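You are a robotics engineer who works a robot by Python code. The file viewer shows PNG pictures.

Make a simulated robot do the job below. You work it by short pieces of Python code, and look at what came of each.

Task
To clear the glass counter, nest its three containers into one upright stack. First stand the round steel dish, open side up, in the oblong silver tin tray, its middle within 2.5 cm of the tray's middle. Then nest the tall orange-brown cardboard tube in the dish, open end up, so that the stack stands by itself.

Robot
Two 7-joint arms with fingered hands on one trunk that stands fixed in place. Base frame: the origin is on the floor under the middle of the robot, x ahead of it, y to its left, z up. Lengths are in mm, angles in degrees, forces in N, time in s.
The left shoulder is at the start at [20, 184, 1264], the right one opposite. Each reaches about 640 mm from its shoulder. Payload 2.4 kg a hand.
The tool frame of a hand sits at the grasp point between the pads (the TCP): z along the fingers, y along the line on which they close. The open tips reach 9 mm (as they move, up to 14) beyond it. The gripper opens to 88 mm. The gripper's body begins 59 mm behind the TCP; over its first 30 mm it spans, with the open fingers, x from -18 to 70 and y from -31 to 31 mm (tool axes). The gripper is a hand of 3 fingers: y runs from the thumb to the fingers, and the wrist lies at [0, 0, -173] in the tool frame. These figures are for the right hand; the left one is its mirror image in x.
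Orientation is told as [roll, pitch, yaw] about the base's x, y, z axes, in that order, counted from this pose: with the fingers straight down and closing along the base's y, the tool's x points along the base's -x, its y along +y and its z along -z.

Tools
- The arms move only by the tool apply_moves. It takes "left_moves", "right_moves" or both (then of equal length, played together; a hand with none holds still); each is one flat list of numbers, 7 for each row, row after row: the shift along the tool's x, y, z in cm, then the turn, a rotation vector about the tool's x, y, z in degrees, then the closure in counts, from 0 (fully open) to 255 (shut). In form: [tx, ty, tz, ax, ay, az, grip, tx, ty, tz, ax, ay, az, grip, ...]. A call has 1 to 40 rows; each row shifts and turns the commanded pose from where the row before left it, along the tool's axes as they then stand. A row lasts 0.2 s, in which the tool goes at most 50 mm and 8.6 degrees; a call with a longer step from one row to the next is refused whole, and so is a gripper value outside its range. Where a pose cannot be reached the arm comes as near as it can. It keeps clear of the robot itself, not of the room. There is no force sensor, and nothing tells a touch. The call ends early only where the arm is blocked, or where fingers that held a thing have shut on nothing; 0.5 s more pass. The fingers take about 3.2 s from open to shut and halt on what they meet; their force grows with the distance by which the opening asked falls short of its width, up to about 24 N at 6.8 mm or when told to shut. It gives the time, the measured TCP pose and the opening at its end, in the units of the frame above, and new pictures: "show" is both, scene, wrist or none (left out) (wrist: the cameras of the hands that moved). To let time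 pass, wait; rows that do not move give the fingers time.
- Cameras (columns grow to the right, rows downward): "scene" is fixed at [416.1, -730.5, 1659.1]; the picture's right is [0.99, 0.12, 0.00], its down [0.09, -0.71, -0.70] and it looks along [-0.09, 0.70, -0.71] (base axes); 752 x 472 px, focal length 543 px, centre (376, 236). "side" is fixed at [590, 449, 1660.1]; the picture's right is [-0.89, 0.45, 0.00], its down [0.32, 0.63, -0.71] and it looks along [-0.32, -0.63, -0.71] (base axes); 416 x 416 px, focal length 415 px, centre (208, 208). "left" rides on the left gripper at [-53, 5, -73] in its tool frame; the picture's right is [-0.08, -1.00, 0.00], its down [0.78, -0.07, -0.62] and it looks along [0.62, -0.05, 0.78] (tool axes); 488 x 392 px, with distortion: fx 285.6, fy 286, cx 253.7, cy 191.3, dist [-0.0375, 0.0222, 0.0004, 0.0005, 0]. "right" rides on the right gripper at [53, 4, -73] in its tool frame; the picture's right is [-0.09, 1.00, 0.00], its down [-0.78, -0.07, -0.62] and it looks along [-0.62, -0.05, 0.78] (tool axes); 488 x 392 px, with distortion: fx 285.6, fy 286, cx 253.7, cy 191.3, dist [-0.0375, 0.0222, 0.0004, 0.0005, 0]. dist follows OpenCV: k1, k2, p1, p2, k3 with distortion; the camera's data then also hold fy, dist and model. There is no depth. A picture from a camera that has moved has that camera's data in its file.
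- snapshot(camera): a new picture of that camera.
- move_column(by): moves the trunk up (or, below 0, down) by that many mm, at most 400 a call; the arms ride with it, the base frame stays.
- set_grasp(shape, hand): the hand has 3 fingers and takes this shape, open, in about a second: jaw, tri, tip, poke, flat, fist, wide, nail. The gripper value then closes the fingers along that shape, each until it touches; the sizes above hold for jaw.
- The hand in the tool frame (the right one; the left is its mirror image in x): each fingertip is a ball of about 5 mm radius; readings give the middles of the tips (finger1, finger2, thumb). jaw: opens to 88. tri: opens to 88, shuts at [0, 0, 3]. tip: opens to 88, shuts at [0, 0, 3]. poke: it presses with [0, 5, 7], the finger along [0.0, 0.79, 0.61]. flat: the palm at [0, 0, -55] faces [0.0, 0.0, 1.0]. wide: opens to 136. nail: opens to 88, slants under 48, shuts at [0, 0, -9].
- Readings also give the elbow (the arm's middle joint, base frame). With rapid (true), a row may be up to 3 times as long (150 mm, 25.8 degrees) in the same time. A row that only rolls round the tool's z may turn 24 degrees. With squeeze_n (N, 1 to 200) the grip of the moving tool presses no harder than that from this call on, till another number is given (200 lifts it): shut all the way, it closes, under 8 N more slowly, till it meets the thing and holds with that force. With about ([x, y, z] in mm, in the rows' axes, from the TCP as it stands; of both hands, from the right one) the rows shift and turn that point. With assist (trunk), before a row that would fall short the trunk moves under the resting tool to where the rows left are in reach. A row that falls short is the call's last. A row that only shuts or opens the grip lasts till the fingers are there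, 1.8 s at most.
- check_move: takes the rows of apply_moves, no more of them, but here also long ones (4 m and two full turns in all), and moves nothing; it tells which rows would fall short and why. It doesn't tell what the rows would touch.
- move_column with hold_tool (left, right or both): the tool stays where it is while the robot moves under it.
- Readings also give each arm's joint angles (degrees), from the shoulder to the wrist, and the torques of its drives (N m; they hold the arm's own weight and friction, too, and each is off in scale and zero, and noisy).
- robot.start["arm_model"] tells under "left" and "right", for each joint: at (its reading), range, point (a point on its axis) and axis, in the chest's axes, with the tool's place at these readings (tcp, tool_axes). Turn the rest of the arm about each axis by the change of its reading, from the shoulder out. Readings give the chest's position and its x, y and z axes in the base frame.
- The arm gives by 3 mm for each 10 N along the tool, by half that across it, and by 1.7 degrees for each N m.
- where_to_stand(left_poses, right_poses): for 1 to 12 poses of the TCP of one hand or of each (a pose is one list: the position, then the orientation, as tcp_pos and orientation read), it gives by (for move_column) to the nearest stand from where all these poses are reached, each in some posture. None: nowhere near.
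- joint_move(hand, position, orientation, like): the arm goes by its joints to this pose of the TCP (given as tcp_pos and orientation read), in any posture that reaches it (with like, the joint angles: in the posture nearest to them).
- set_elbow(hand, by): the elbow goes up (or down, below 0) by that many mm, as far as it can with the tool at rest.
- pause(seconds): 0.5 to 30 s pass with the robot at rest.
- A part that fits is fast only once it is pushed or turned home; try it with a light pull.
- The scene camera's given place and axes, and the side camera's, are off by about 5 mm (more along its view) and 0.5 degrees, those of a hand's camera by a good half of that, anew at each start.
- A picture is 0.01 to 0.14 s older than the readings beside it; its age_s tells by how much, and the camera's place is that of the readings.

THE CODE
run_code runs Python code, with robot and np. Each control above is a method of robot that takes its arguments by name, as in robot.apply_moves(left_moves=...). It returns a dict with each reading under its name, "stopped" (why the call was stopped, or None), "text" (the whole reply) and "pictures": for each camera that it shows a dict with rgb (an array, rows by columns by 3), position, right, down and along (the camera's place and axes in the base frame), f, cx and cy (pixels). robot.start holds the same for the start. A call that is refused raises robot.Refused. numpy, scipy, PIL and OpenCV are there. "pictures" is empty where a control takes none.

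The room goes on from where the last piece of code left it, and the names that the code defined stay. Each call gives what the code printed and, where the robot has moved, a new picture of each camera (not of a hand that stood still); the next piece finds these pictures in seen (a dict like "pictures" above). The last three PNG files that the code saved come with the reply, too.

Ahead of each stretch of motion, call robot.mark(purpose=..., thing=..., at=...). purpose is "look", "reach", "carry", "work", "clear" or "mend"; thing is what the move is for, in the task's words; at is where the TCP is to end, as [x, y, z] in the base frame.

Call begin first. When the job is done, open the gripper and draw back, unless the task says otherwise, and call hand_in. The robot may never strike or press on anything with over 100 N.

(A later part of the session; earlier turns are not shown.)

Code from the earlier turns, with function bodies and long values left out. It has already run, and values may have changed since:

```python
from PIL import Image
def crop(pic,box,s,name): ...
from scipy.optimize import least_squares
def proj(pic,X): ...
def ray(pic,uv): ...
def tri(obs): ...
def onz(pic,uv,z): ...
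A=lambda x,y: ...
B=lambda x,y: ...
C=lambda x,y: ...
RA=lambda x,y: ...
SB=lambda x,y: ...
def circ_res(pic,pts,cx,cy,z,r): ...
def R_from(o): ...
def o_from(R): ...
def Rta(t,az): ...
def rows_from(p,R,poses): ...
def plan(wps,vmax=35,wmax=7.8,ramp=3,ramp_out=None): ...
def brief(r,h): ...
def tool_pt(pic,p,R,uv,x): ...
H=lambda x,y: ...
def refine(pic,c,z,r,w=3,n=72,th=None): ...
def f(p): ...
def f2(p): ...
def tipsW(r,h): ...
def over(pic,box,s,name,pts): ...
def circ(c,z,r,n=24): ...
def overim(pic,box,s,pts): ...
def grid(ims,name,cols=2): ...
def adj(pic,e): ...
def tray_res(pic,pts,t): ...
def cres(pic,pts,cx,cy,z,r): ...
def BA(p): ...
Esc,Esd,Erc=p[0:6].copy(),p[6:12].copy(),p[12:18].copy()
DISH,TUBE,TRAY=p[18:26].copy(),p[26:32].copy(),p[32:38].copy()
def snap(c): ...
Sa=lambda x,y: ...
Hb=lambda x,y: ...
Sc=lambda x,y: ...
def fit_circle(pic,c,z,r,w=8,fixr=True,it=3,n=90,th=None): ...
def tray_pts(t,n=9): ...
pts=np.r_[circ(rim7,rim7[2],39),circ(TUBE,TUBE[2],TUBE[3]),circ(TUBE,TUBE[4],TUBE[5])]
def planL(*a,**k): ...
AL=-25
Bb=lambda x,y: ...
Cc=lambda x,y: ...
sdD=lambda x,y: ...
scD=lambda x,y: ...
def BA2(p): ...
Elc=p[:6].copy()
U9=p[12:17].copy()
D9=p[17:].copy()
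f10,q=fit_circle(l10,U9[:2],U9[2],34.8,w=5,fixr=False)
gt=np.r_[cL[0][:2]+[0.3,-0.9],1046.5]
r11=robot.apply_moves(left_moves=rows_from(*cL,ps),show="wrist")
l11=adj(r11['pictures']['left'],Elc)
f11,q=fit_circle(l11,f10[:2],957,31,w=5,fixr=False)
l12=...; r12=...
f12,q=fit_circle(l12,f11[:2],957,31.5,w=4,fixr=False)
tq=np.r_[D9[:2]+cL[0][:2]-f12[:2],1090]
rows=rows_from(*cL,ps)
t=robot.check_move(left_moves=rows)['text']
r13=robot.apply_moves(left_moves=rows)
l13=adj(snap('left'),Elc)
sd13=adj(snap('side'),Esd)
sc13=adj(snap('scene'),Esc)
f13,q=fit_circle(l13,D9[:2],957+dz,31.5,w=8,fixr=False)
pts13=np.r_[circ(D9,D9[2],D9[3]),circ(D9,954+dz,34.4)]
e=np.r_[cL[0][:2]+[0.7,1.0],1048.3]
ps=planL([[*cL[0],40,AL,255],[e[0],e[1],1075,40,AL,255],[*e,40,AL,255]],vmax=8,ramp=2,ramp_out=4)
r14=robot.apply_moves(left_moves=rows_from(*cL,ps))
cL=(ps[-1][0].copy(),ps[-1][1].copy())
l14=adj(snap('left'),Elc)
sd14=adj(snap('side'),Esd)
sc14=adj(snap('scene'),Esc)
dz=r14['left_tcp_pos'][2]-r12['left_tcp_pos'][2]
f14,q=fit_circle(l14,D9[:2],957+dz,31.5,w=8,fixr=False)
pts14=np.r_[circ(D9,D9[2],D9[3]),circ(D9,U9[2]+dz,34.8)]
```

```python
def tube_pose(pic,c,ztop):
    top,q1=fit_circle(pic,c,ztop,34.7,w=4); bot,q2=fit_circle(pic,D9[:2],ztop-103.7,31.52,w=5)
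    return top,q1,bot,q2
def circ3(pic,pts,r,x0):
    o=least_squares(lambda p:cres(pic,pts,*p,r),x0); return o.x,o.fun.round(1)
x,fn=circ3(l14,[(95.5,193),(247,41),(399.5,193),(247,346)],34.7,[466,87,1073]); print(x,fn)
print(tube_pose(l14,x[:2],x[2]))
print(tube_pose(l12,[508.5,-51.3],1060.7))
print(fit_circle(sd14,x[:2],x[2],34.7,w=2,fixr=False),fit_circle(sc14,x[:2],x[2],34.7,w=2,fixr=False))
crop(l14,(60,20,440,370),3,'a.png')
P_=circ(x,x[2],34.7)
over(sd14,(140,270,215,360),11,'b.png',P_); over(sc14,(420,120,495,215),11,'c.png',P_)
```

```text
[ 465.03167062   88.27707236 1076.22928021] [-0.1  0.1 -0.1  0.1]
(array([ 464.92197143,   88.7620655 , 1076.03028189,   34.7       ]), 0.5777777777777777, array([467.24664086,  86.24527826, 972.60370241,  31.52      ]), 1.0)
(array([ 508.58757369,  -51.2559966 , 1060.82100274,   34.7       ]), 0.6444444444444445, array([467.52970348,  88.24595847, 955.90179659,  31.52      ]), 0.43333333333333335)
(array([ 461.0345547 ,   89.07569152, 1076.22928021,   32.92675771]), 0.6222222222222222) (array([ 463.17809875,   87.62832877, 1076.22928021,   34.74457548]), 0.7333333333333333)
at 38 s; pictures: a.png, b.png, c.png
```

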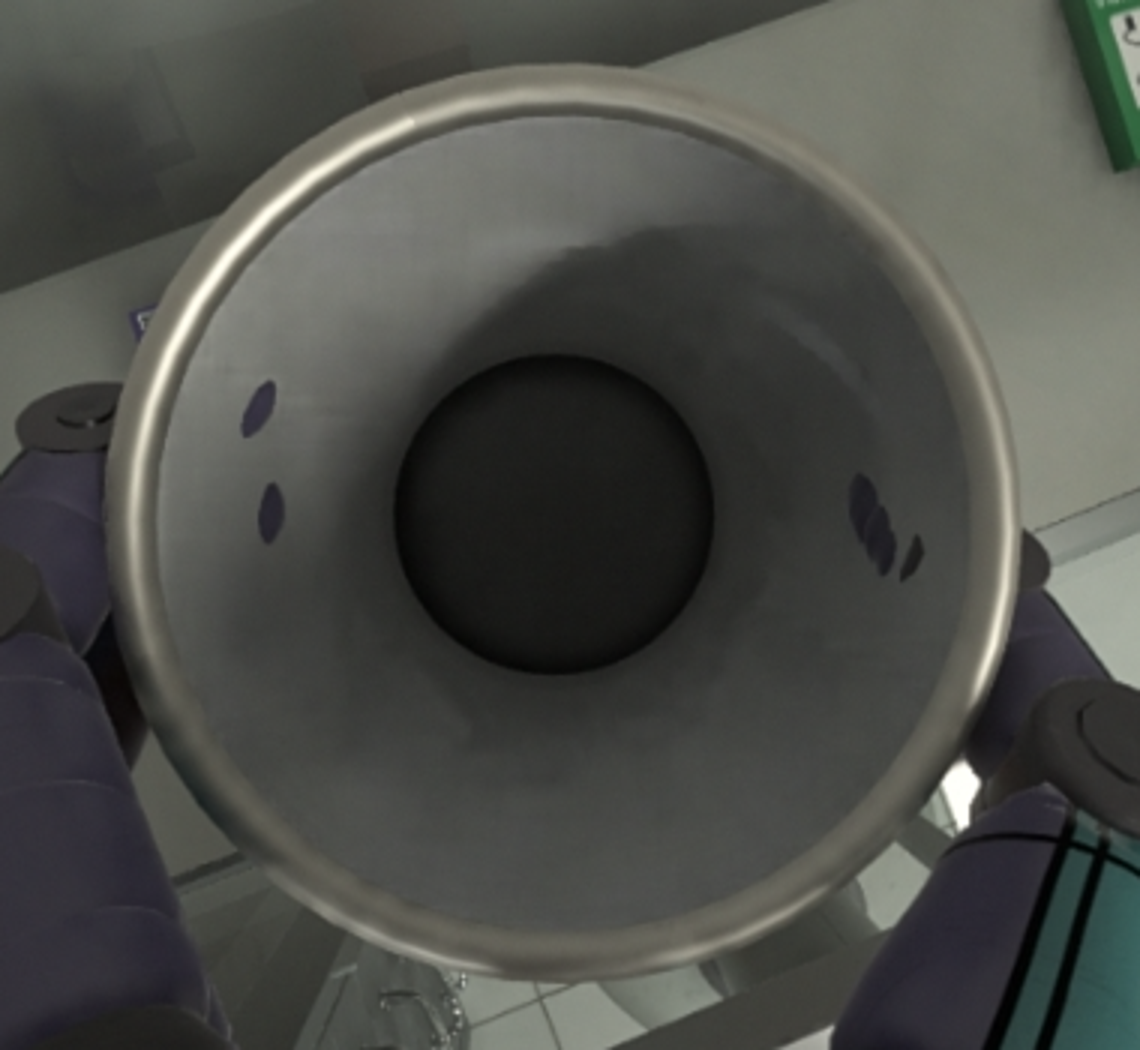

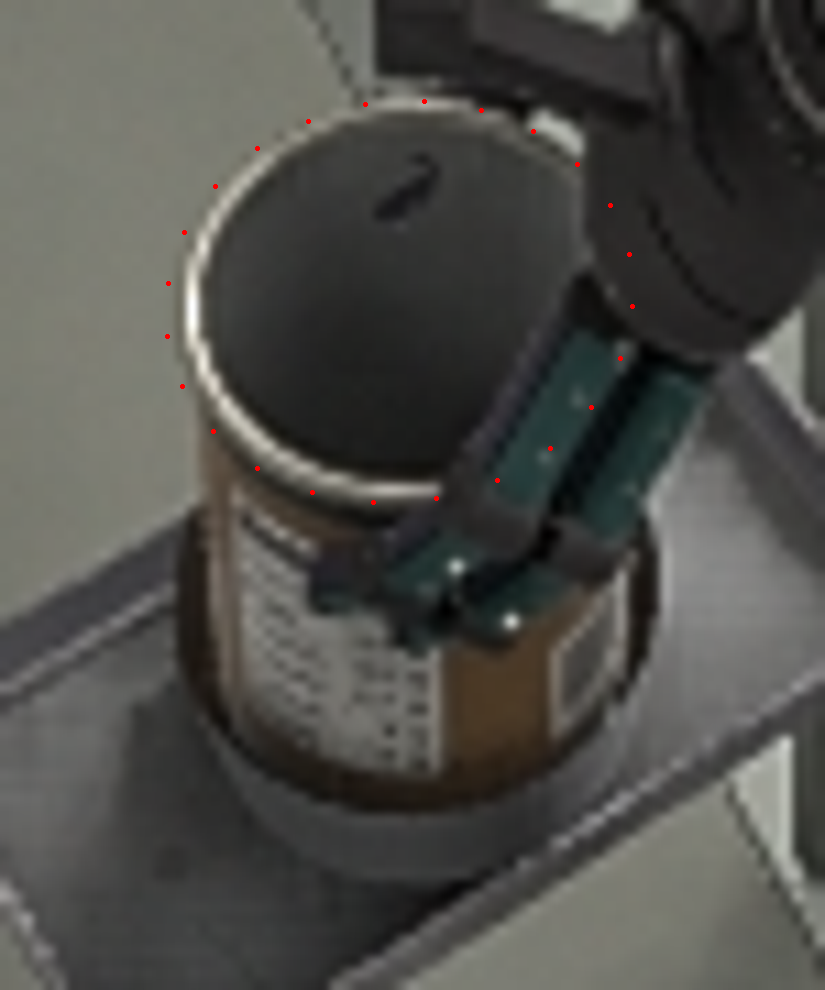

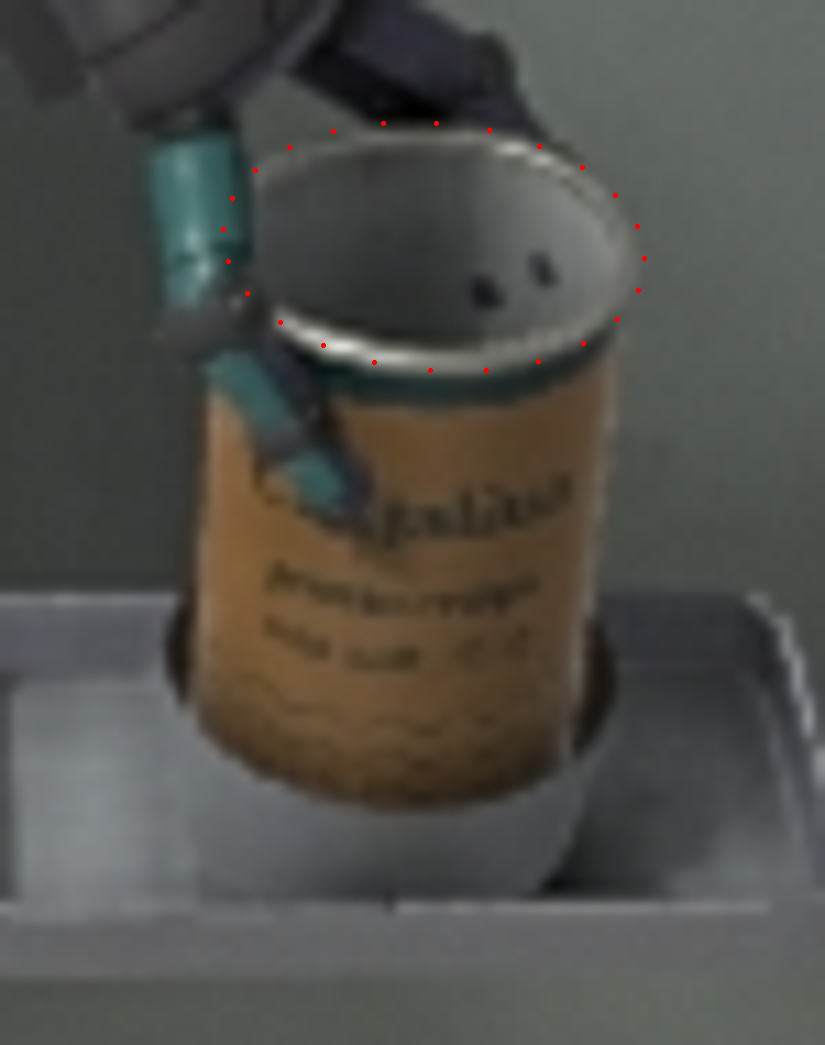

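```python
q0=cL[0]+[2.2,-1.3,1.7]; zt=cL[1][:,2]
end=q0-125*zt+[0,0,10]
ps=[(q0,cL[1],255),(q0,cL[1],28)]+planL([[*q0,40,AL,28],[*(q0-50*zt+[0,0,2]),40,AL,20],[*end,40,AL,0]],vmax=24,ramp=4,ramp_out=3)
rows=rows_from(*cL,ps); t=robot.check_move(left_moves=rows)['text']; print(len(ps),t); assert 'every row' in t
robot.mark(purpose="clear",thing="tall orange-brown cardboard tube",at=[float(v) for v in end])
r15=robot.apply_moves(left_moves=rows); cL=(ps[-1][0].copy(),ps[-1][1].copy())
brief(r15,'left')
l15=adj(snap('left'),Elc); sd15=adj(snap('side'),Esd); sc15=adj(snap('scene'),Esc)
P_=np.r_[circ(D9,1076,34.7),circ(D9,D9[2],D9[3]),tray_pts(TRAY)]
over(l15,(0,0,488,392),2,'a.png',P_);over(sd15,(120,260,240,380),8,'b.png',P_); over(sc15,(395,100,515,220),8,'c.png',P_)
```

```text
11 every row is in reach
left fingertips at the last pose, as now bent (base frame): [[419.0, 148.0, 1158.0], [408.0, 155.0, 1148.0], [383.0, 87.0, 1153.0]]
stopped None
time_s 41.8
left_tcp_pos [398.2, 120.5, 1154.8]
left_orientation [-0.3, -40.2, -24.6]
left_grip_width 86.4
left_fingertips [[-8.3, 49.3, 3.0], [8.1, 48.9, 3.2], [-0.1, -49.5, 2.1]]
left_joint angles [128.7, 44.4, 48.4, 119.4, 71.7, 39.2, -30.2]
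left_elbow [178.3, 337.8, 1363.8]
chest position [1.1, 0.5, 1262.5]
at 42 s; pictures: scene, left, side, a.png, b.png, c.png
```

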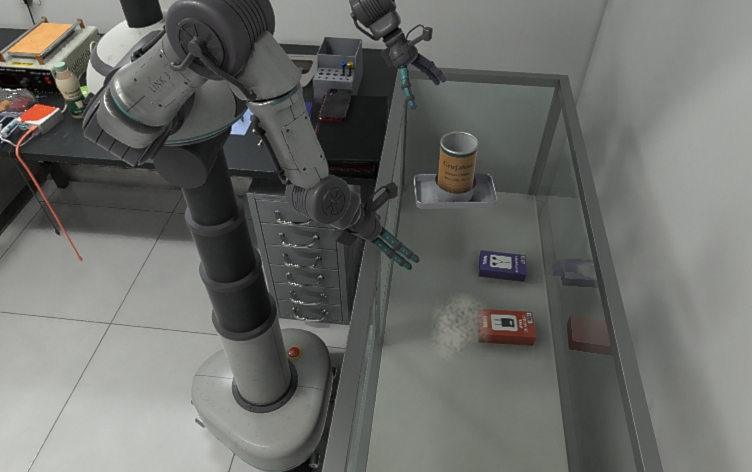

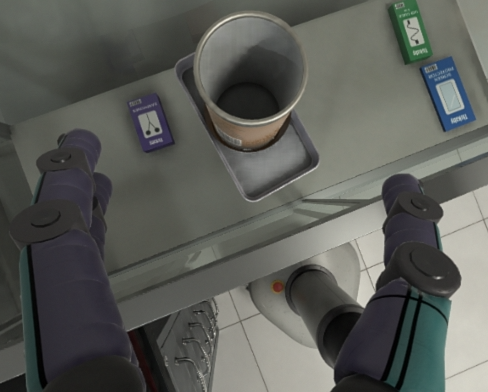

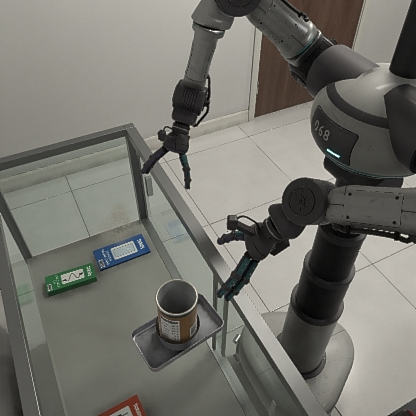

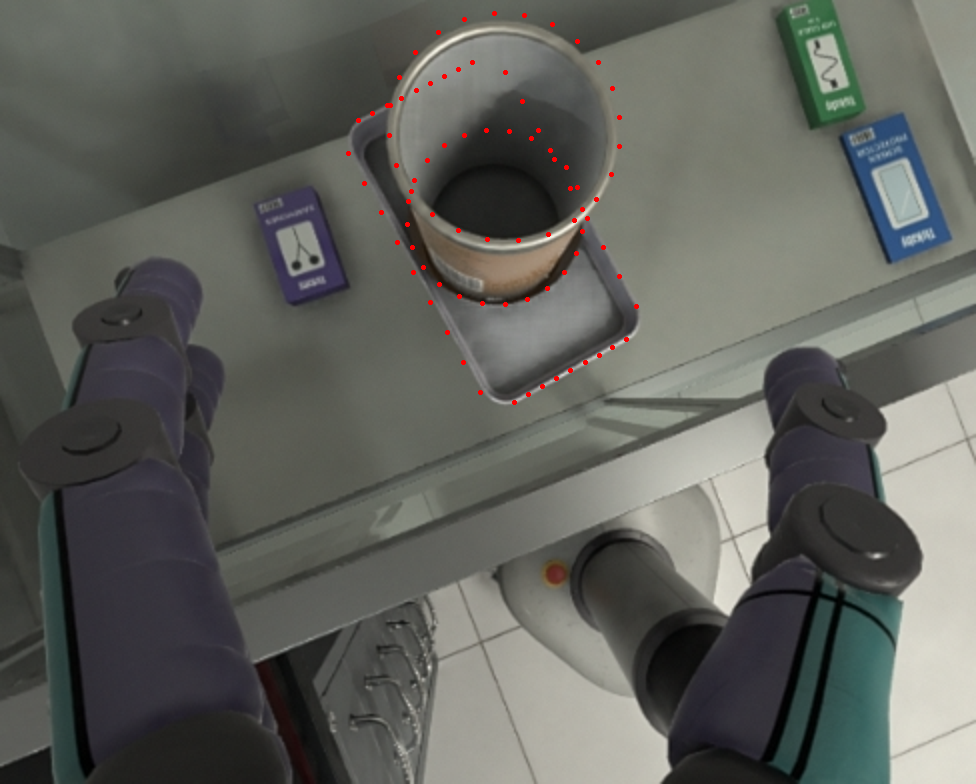

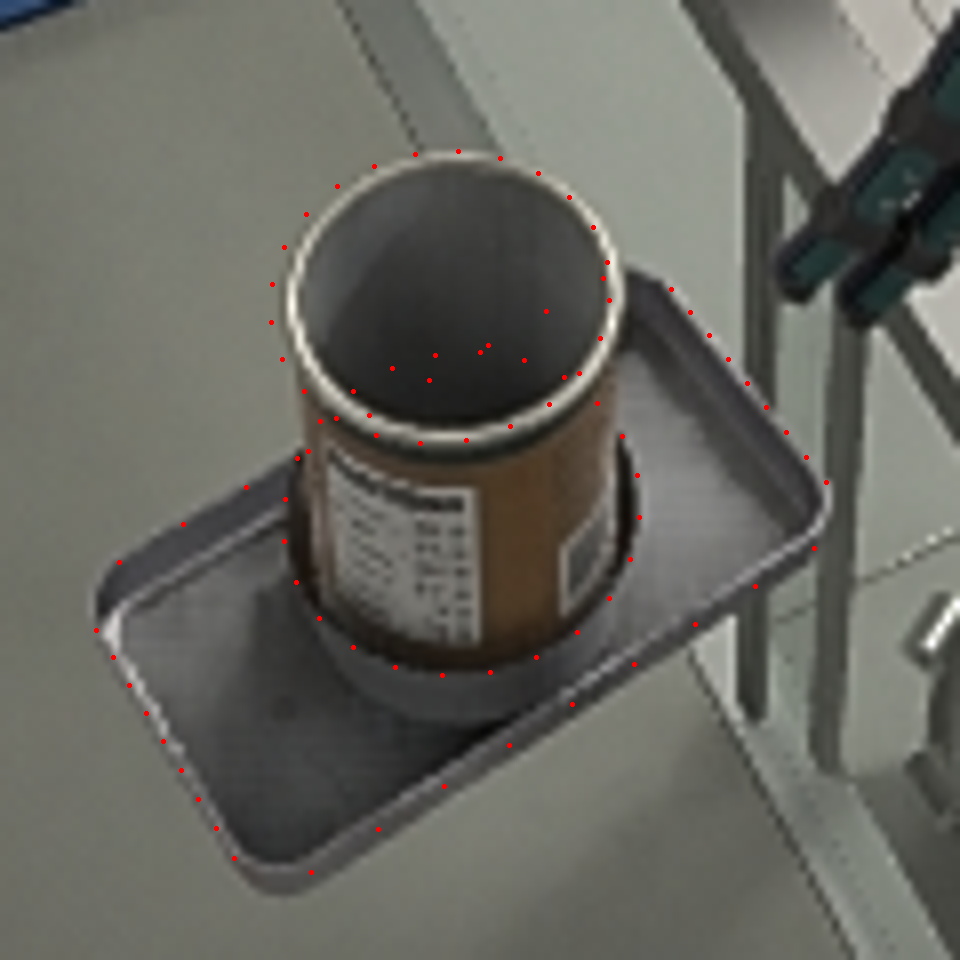

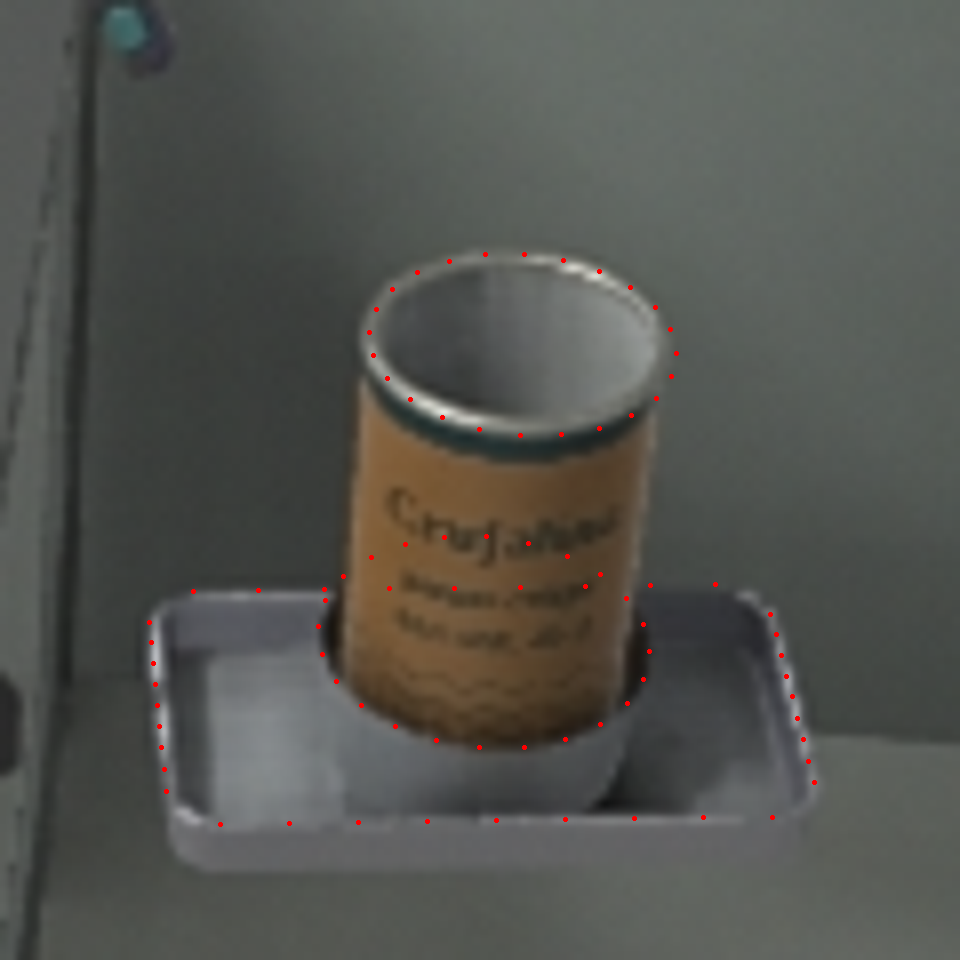

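```python
robot.pause(seconds=2)
l16=adj(snap('left'),Elc); sd16=adj(snap('side'),Esd); sc16=adj(snap('scene'),Esc)
for pic in (l15,l16,sc15,sc16): print(fit_circle(pic,[464.5,87.5],1076,34.7,w=2,fixr=False))
print('dish-tray',np.linalg.norm(D9[:2]-TRAY[:2]))
a_,b_=l15['rgb'][0:210,160:330],l16['rgb'][0:210,160:330]
Image.fromarray(np.hstack([a_,b_,np.clip(128+2*(b_.astype(int)-a_),0,255).astype('uint8')])).resize((1530,630),Image.BICUBIC).save('a.png')
```

```text
(array([ 463.73338378,   89.59300745, 1076.        ,   33.53000474]), 0.6555555555555556)
(array([ 463.60383241,   89.60083609, 1076.        ,   33.39534754]), 0.7333333333333333)
(array([ 464.84606704,   87.2149877 , 1076.        ,   35.0580568 ]), 0.7555555555555555)
(array([ 464.85076201,   87.2528107 , 1076.        ,   35.07425104]), 0.7444444444444445)
dish-tray 0.6011187614224177
at 44 s; pictures: scene, side, a.png
```

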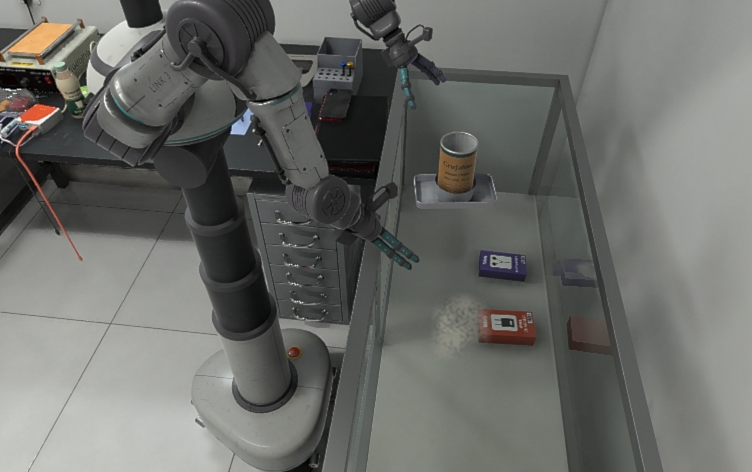

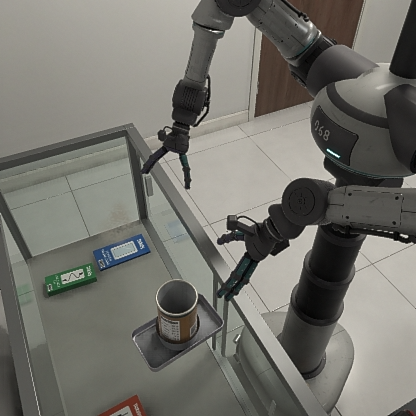

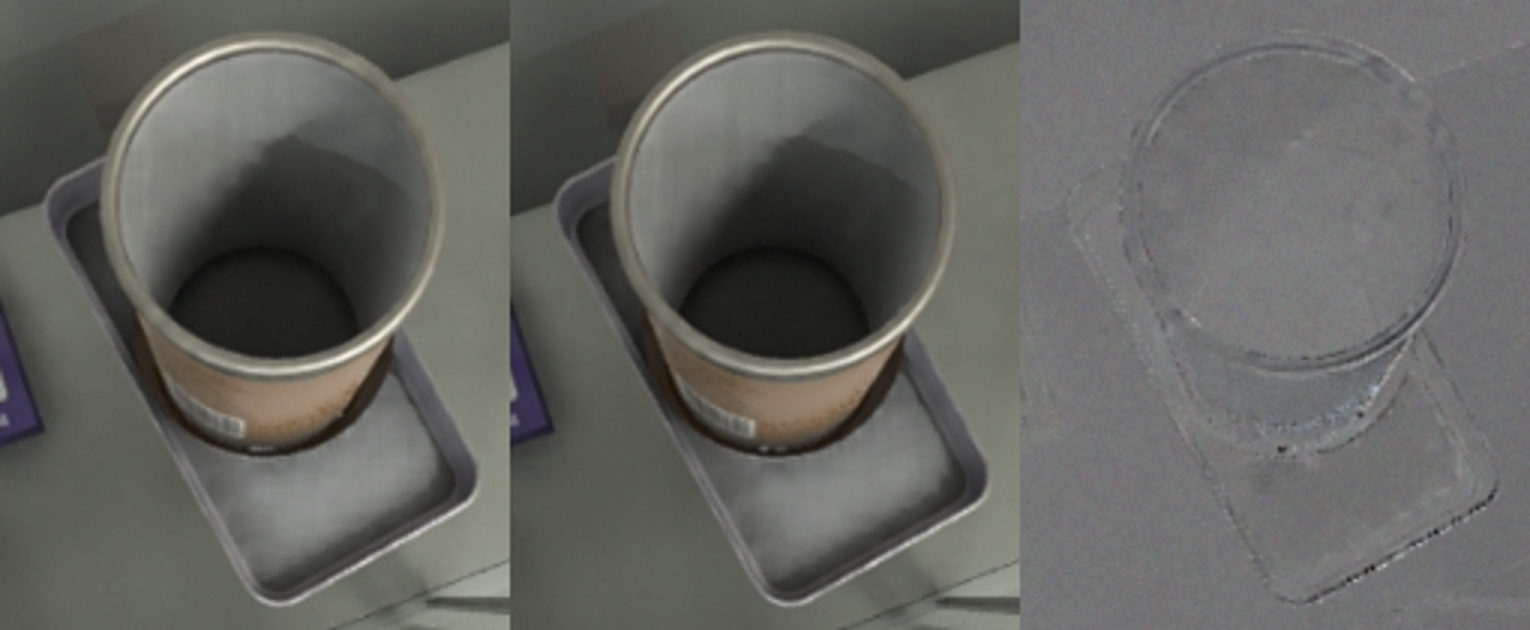

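Request:
hand_in()

```text
Handed in.
```

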